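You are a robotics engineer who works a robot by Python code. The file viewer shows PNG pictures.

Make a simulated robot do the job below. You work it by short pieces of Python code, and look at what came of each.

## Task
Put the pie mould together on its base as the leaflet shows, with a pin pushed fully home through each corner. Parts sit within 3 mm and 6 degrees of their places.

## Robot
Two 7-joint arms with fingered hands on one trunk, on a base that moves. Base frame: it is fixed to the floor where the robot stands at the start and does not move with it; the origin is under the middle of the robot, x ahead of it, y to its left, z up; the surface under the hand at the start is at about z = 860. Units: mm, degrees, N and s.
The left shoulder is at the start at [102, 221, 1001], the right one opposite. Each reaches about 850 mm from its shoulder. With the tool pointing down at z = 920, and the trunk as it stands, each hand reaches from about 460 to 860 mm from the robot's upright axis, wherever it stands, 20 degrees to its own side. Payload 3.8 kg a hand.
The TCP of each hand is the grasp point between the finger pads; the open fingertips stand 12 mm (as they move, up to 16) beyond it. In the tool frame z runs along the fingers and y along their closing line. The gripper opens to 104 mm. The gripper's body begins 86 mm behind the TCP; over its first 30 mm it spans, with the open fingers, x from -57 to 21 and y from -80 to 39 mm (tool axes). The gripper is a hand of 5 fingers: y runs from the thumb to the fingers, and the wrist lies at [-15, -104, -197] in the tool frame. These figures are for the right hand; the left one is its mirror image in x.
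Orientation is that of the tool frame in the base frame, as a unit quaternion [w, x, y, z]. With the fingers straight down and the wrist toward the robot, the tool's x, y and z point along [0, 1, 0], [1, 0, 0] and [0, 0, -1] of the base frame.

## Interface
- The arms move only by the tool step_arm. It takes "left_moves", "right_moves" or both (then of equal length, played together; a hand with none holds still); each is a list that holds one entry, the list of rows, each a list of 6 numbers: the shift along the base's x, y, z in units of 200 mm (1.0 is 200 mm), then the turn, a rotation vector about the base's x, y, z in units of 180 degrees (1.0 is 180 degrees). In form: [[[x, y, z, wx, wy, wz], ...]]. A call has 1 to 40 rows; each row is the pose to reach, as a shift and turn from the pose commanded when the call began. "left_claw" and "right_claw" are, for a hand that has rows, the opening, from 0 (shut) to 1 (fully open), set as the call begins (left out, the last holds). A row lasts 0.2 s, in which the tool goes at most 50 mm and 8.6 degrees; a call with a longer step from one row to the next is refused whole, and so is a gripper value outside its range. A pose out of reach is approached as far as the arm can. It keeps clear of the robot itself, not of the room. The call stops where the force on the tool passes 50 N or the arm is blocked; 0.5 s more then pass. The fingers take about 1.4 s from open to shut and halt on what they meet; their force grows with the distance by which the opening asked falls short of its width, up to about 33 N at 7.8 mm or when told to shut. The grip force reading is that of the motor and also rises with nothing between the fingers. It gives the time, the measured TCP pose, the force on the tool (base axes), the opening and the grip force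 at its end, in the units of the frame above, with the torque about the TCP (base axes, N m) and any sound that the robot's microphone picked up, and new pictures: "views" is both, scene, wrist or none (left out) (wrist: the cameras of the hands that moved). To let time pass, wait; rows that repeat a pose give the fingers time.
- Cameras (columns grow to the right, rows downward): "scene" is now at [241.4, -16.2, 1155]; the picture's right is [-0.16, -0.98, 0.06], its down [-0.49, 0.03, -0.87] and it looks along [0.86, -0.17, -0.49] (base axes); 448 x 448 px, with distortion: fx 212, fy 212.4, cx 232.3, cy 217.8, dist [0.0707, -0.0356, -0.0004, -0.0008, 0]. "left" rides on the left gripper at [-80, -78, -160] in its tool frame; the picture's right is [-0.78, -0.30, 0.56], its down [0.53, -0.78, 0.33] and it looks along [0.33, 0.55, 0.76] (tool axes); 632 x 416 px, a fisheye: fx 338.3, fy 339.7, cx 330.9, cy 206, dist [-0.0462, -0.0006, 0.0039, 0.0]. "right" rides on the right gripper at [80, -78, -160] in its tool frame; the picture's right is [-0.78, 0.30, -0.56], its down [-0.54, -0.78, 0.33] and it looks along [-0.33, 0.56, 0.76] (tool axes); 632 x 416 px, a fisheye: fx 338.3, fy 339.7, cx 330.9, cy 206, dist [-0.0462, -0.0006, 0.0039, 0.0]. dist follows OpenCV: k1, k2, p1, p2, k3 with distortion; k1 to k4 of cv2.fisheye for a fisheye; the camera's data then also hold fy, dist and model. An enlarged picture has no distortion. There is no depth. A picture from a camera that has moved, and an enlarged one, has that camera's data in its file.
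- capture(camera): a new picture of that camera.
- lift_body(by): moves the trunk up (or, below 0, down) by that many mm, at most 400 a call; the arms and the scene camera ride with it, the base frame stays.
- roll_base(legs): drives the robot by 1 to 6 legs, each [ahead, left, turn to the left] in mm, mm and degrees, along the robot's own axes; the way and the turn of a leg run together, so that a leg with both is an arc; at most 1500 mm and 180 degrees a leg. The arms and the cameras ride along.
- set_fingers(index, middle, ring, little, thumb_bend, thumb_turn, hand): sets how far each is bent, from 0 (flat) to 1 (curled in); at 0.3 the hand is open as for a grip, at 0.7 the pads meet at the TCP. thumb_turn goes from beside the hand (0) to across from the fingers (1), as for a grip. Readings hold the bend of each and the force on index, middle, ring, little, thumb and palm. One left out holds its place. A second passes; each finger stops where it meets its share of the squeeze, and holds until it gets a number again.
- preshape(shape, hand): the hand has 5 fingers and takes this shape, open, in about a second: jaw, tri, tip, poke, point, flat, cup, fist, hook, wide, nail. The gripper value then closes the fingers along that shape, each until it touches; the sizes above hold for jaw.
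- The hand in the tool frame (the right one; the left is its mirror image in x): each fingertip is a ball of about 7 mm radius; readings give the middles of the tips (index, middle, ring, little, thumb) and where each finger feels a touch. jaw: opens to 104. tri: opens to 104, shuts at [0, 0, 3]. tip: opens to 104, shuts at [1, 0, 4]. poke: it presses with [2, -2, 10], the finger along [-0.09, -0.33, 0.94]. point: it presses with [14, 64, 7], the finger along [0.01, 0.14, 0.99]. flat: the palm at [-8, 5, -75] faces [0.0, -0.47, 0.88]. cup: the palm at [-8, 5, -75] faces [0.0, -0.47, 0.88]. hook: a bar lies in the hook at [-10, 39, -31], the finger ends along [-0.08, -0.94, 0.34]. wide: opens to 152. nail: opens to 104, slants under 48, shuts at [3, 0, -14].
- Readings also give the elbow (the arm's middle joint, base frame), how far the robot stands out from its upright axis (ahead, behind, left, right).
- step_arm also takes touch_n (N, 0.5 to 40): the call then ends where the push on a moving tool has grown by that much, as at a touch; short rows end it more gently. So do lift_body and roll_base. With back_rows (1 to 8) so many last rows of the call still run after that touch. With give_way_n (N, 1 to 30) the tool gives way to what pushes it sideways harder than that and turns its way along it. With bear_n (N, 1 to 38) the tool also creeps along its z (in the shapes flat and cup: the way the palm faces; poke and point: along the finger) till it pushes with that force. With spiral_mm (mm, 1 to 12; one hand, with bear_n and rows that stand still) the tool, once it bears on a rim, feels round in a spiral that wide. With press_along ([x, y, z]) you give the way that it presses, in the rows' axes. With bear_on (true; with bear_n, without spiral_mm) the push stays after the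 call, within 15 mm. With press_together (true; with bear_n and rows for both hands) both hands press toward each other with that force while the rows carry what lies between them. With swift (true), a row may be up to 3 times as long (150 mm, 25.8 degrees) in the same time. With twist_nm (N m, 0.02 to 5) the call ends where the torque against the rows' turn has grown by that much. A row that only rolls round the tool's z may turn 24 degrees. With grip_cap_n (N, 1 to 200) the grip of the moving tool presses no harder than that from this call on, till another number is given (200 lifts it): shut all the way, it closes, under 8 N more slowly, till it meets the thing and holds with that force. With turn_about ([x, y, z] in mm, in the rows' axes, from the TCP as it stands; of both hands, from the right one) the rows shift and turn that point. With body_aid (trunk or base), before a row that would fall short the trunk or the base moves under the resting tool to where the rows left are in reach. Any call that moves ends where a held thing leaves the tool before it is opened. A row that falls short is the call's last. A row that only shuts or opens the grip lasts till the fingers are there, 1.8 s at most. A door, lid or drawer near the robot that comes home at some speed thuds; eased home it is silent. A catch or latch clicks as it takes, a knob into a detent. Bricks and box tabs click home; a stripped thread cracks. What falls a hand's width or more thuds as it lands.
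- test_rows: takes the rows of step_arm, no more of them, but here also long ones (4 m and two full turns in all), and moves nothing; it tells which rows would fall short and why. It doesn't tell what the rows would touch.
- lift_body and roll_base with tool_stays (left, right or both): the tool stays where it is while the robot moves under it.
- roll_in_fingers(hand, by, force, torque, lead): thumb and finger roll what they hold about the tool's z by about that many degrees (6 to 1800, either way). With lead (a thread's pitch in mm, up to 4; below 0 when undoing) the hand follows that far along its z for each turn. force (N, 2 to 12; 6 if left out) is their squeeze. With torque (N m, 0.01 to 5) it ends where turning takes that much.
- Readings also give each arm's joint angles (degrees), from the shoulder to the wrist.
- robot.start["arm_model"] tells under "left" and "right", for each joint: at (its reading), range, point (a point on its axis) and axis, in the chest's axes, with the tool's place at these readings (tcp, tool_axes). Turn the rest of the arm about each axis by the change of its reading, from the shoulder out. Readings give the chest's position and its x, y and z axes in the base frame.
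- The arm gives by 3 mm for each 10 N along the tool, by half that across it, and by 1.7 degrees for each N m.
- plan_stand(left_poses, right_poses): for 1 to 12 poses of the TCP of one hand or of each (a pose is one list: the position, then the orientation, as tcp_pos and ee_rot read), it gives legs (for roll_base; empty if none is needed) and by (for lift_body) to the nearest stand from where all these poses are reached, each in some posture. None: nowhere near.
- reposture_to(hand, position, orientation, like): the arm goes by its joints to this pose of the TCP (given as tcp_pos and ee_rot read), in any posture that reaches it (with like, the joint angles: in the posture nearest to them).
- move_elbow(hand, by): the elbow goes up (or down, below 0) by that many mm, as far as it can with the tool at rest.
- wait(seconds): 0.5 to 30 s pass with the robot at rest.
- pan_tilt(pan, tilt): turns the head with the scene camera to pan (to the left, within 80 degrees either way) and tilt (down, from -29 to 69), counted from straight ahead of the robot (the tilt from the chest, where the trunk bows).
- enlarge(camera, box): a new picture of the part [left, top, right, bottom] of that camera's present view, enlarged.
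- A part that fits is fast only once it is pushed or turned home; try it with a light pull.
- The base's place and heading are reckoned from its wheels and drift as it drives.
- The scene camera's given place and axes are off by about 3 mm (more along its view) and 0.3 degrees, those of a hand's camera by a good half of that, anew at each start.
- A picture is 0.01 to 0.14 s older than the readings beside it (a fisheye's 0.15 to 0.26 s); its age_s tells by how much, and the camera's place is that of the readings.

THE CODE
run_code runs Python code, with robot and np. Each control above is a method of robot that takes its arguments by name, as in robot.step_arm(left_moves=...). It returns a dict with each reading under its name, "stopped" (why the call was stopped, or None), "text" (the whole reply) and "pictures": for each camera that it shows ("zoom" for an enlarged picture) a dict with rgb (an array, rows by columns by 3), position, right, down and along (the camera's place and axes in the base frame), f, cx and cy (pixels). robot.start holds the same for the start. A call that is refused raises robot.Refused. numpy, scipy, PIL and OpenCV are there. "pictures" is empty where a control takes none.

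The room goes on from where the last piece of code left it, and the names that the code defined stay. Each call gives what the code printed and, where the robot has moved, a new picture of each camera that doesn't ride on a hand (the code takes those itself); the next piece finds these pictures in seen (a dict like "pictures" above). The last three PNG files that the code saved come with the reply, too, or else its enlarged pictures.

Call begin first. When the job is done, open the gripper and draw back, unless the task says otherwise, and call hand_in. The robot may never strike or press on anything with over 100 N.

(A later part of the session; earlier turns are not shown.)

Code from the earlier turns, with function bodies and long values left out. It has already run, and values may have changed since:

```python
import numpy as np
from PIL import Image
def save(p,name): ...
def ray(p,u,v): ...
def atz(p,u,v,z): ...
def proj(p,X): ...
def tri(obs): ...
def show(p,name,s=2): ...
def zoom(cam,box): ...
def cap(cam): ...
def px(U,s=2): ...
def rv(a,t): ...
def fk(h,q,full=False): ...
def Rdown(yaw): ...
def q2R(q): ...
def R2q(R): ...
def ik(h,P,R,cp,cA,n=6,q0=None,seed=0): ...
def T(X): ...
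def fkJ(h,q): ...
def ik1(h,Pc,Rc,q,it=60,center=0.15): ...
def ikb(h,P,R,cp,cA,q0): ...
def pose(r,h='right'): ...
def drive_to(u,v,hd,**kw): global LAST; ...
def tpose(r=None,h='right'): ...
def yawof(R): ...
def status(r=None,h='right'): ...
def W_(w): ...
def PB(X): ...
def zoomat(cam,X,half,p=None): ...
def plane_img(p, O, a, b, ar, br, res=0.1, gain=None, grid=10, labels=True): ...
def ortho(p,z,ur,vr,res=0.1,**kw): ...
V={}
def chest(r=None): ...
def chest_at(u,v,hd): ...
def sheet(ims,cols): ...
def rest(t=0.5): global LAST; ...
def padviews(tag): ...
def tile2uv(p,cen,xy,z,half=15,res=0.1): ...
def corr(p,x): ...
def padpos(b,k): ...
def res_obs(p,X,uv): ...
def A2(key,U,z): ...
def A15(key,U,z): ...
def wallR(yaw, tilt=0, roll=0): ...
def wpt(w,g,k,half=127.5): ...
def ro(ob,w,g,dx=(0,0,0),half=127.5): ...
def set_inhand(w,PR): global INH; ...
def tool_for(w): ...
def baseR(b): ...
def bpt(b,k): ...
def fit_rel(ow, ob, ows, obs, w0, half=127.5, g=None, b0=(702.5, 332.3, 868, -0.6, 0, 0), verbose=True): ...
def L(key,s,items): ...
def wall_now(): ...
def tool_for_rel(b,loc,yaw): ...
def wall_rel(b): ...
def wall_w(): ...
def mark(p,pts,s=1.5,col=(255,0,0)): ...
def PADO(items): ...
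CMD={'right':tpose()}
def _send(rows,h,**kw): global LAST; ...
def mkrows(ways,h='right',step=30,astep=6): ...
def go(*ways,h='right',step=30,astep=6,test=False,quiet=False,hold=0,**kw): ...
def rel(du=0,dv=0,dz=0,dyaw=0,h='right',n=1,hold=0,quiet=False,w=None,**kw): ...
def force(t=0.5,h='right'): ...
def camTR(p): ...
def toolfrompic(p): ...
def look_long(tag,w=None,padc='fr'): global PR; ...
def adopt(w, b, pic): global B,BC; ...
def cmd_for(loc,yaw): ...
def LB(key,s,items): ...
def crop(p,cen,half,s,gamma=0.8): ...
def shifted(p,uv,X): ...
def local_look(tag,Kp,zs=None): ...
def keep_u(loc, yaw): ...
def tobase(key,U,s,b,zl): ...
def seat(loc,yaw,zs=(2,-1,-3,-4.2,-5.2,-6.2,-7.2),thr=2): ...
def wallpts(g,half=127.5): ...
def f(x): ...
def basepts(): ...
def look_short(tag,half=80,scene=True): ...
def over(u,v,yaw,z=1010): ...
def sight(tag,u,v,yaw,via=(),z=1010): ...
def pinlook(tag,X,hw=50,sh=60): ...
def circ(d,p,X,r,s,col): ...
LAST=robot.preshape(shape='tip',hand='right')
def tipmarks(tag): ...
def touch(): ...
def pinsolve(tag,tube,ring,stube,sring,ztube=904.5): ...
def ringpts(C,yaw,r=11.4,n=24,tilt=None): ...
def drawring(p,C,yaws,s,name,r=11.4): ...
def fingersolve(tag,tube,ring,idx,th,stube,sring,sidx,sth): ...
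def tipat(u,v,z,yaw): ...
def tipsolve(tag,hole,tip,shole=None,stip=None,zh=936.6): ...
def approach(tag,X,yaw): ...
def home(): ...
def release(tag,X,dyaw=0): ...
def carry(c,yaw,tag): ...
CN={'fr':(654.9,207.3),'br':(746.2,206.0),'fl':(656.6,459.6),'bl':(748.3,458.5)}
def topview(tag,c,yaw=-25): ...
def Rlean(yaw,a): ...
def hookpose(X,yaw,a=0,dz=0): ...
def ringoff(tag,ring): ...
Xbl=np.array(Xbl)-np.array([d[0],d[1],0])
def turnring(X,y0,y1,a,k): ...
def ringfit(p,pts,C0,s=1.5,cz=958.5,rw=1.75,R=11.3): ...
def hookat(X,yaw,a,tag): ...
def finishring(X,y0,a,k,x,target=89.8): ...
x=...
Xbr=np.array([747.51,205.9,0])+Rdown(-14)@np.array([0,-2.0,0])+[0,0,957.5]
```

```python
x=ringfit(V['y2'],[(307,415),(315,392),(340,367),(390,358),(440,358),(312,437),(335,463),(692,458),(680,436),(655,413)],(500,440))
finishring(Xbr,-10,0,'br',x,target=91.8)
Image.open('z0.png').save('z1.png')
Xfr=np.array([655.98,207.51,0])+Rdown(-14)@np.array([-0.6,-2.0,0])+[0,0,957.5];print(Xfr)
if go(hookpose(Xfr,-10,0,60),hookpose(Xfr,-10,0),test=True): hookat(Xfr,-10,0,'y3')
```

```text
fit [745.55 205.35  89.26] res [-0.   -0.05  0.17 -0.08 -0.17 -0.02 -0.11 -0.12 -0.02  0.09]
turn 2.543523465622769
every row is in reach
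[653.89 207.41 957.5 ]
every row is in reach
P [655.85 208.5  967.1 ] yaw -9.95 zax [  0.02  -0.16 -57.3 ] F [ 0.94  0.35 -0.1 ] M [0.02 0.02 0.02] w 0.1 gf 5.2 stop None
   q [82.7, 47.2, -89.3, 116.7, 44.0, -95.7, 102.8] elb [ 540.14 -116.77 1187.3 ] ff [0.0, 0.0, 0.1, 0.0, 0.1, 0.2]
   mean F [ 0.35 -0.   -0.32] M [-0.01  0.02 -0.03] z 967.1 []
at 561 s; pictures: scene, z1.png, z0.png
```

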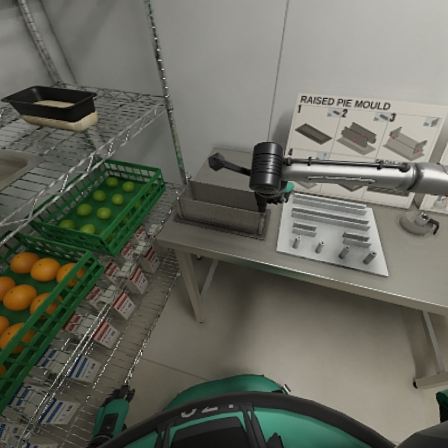

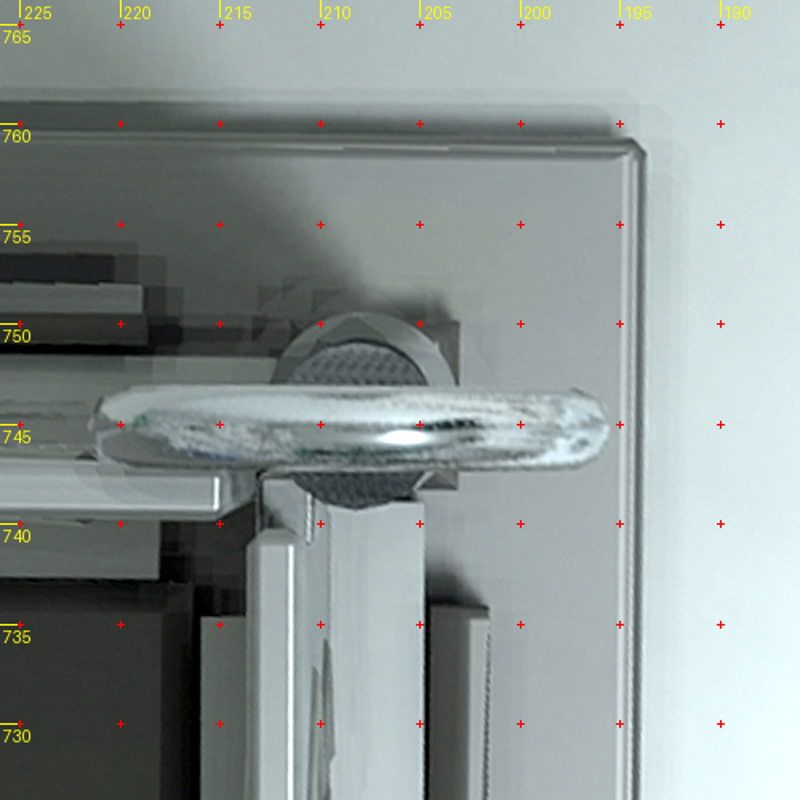

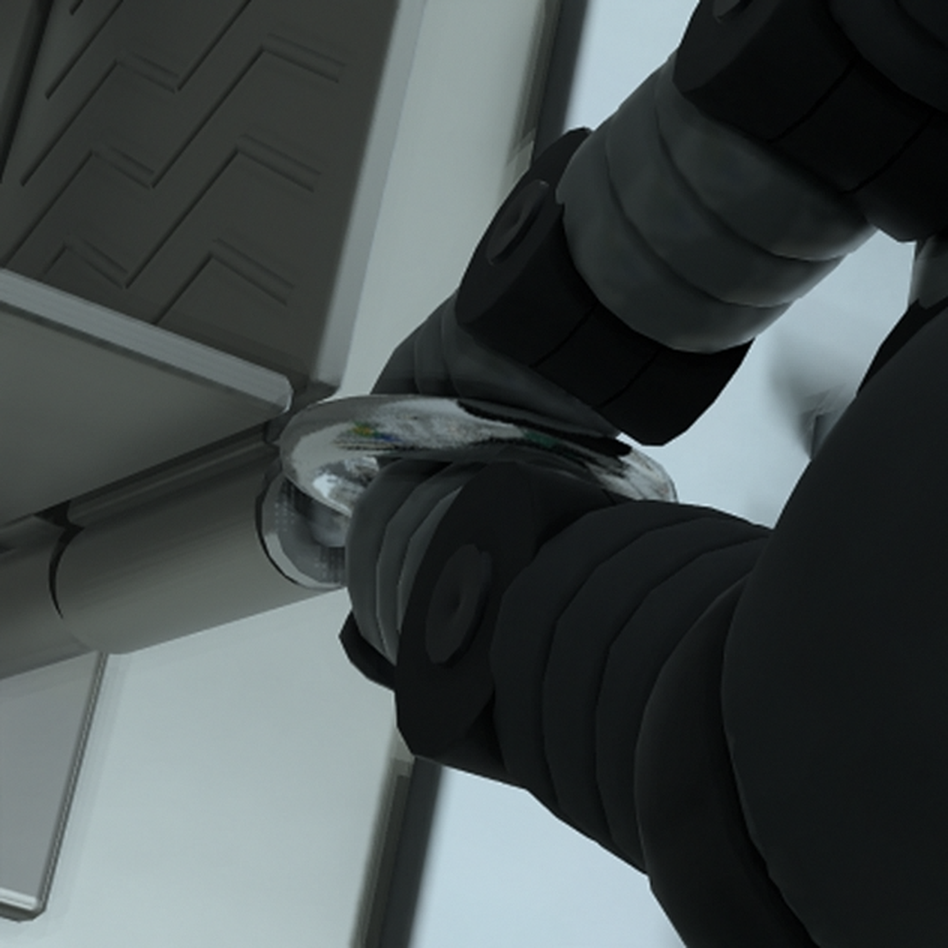

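```python
x=ringfit(V['y3'],[(277,448),(286,425),(315,403),(365,395),(420,395),(284,473),(310,502),(677,497),(665,470),(640,449)],(477,478))
finishring(Xfr,-10,0,'fr',x,target=91.5)
```

```text
fit [651.72 208.17  92.03] res [ 0.09  0.12  0.18 -0.06 -0.19 -0.07  0.    0.2   0.05 -0.06]
turn -0.5316826627308018
every row is in reach
at 567 s; pictures: scene, z0.png
```

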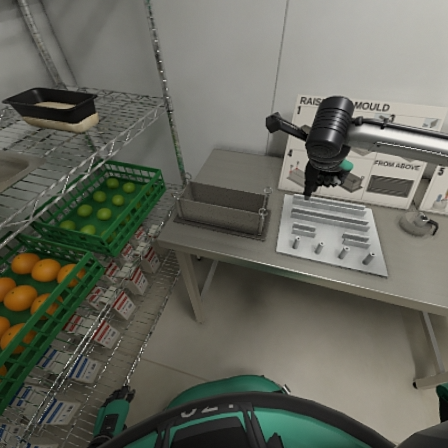

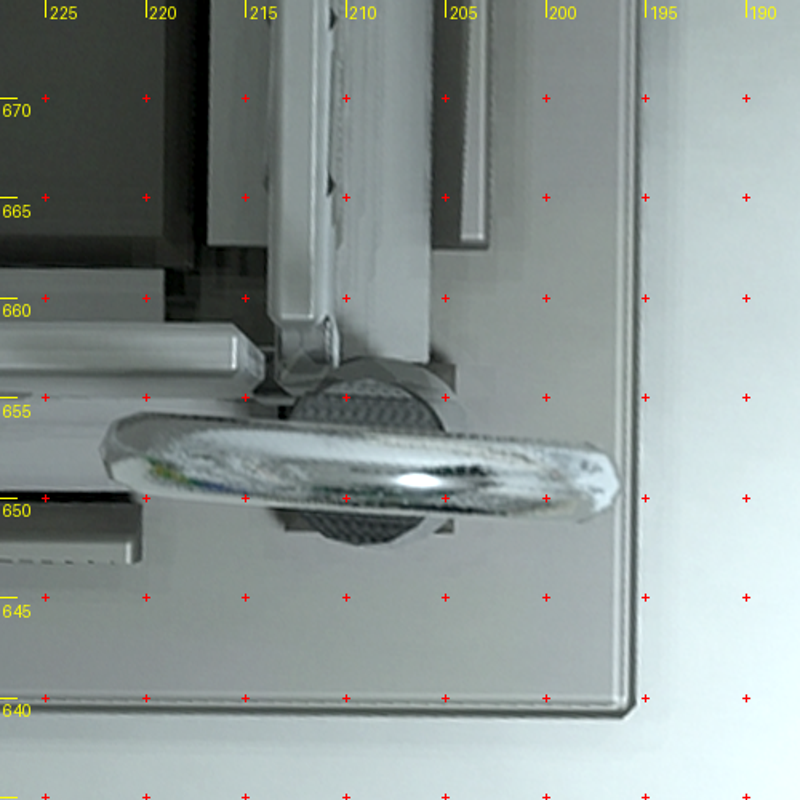

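```python
P0=CMD['right'][0].copy()
go((P0[0],P0[1],1070,-20),(600,-120,1090,10),step=25);rest()
p=cap('scene');ims=[]
for k in ('fl','fr','bl','br'):
    z=zoomat('scene',(*CN[k],922),37,p);V['fin'+k]=z
    u,v=proj(z,PB((*CN[k],922)))[0]
    ims.append(Image.fromarray(crop(z,(u,v),100,3,0.8)['rgb']))
sheet(ims,2).save('z0.png')
```

```text
P [ 599.27 -119.64 1092.4 ] yaw 9.84 zax [  0.27   0.24 -57.3 ] F [-0.64  0.29 -0.5 ] M [ 0.02  0.01 -0.02] w 24.6 gf 0.1 stop None
   q [96.9, 128.4, -78.1, 139.4, 83.2, -67.1, 27.6] elb [ 219.74 -317.82 1225.4 ] ff [0.0, 0.0, 0.1, 0.1, 0.0, 0.1]
at 570 s; pictures: scene, z0.png
```

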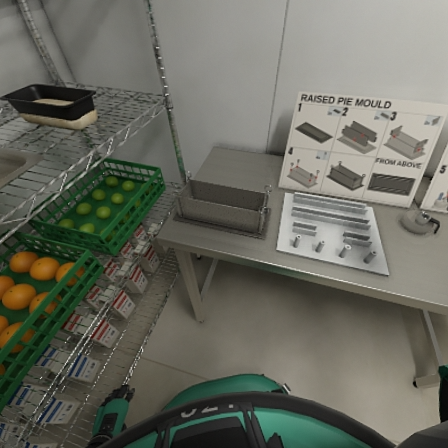

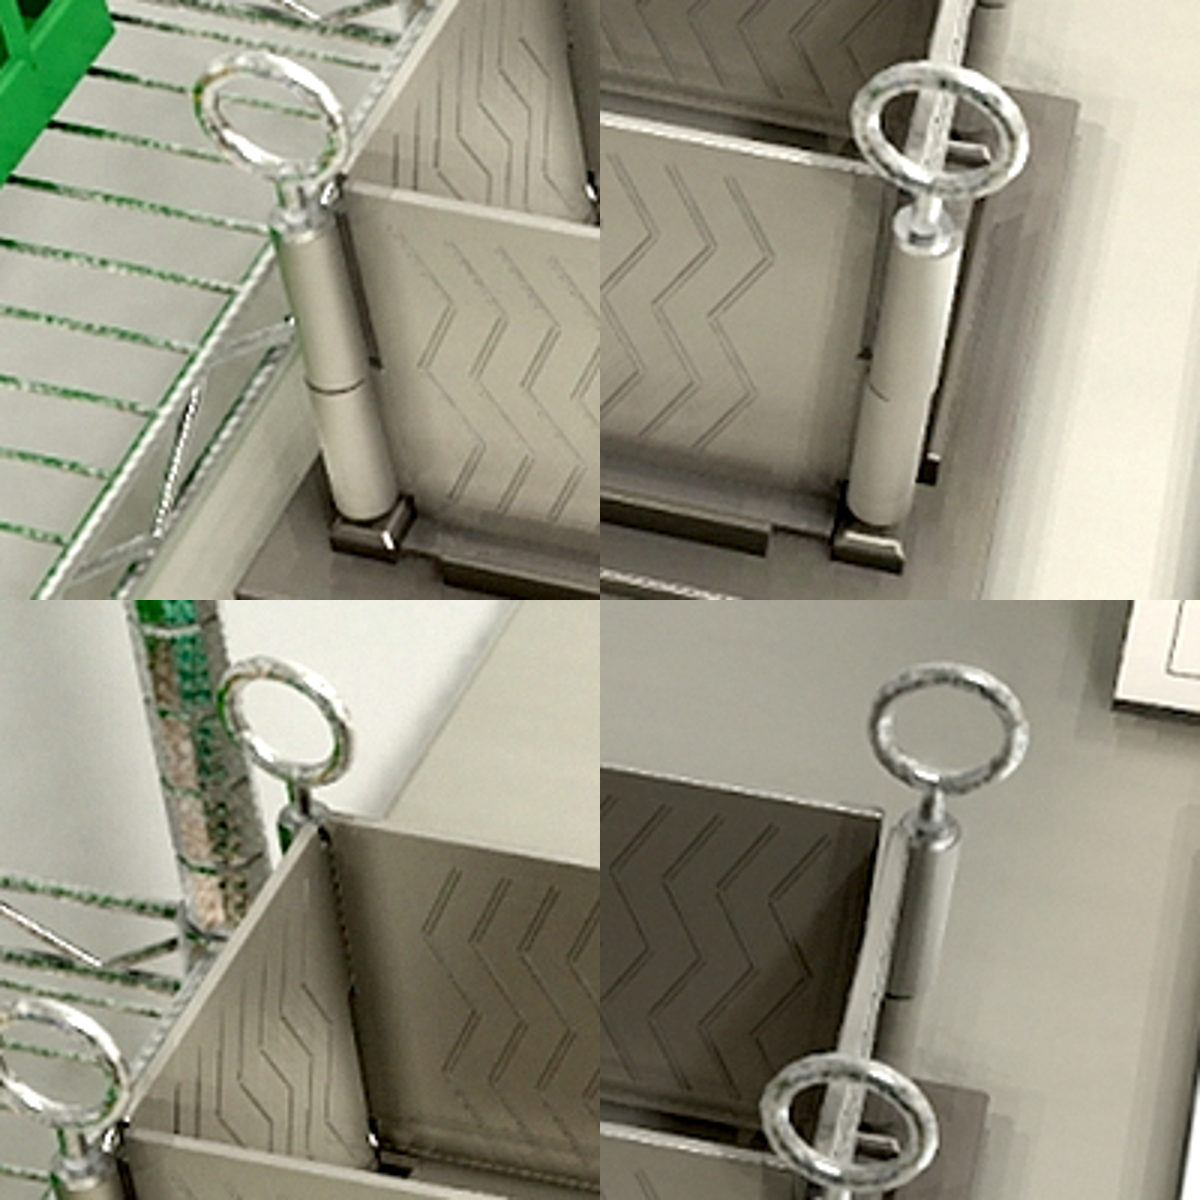

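```python
w=(560,-190,1110,20)
if go(w,test=True): go(w,right_claw=1.0,hold=3)
rest(2.0)
p=cap('scene');a=zoom('scene',[165,150,285,270]);show(a,'z0.png',2)
b=zoomat('scene',(900,-40,930),65,p);show(zoom('scene',[310,120,430,240]),'z1.png',2)
print([l for l in LAST['text'].split('\n') if 'width' in l or 'sound' in l])
```

```text
every row is in reach
P [ 558.54 -190.32 1111.2 ] yaw 20.15 zax [  0.    0.  -57.3] F [-0.3  -1.18 -0.4 ] M [ 0.01 -0.04 -0.01] w 93.5 gf 0.0 stop None
   q [102.5, 140.7, -76.6, 132.7, 100.4, -71.5, -3.7] elb [ 158.08 -297.83 1201.9 ] ff [0.0, 0.1, 0.0, 0.1, 0.0, 0.1]
['left_gripper_width: 103.6', 'right_gripper_width: 94.5']
at 574 s; pictures: scene, z0.png, z1.png
```

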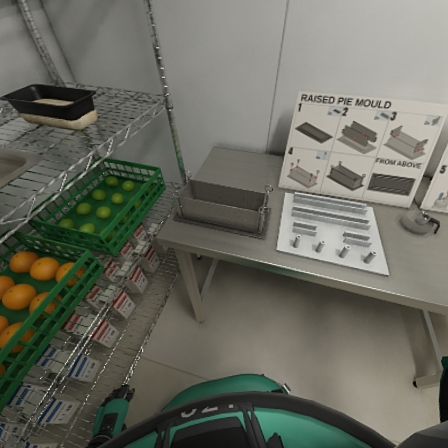

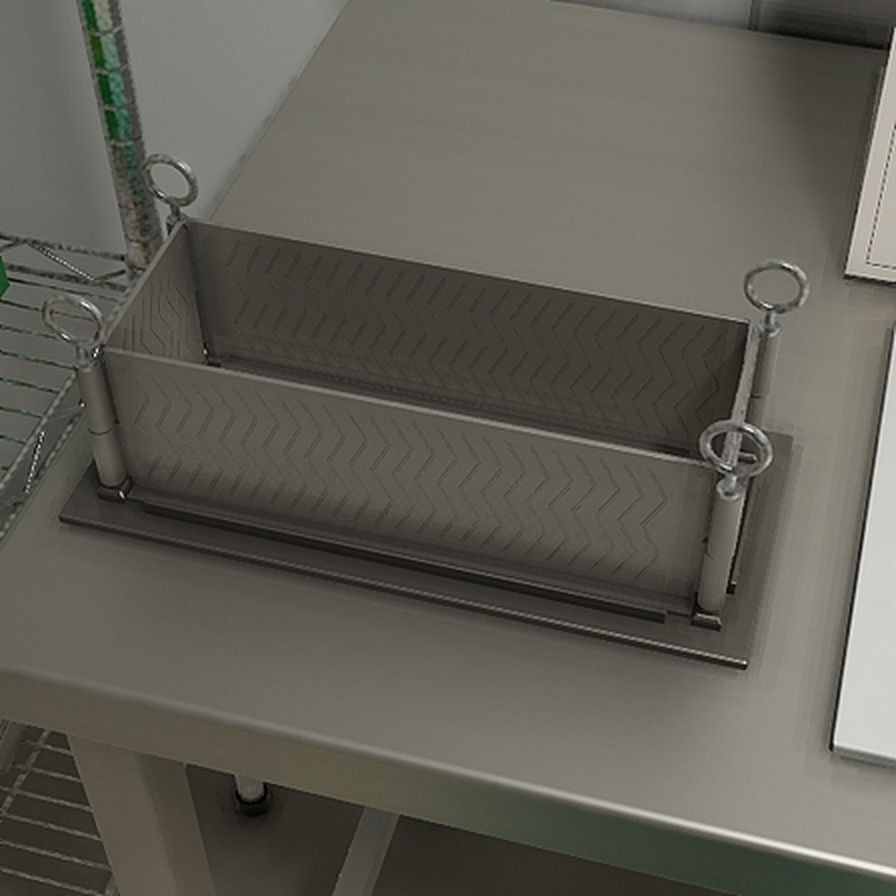

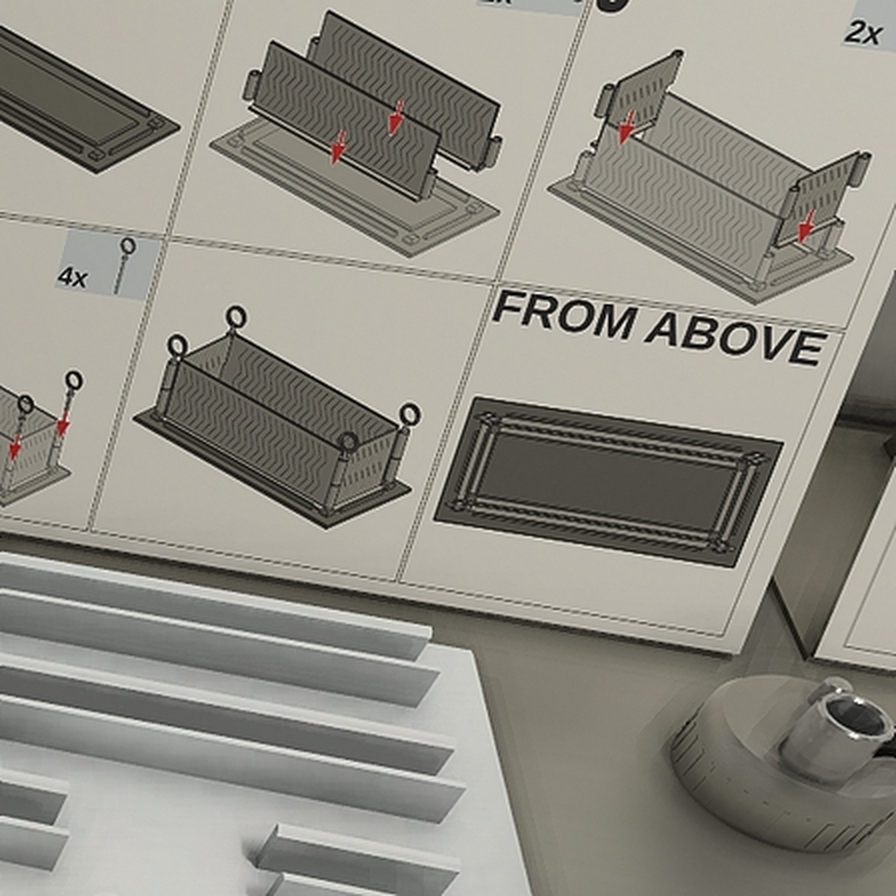

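Request:
hand_in()

```text
Handed in.
```

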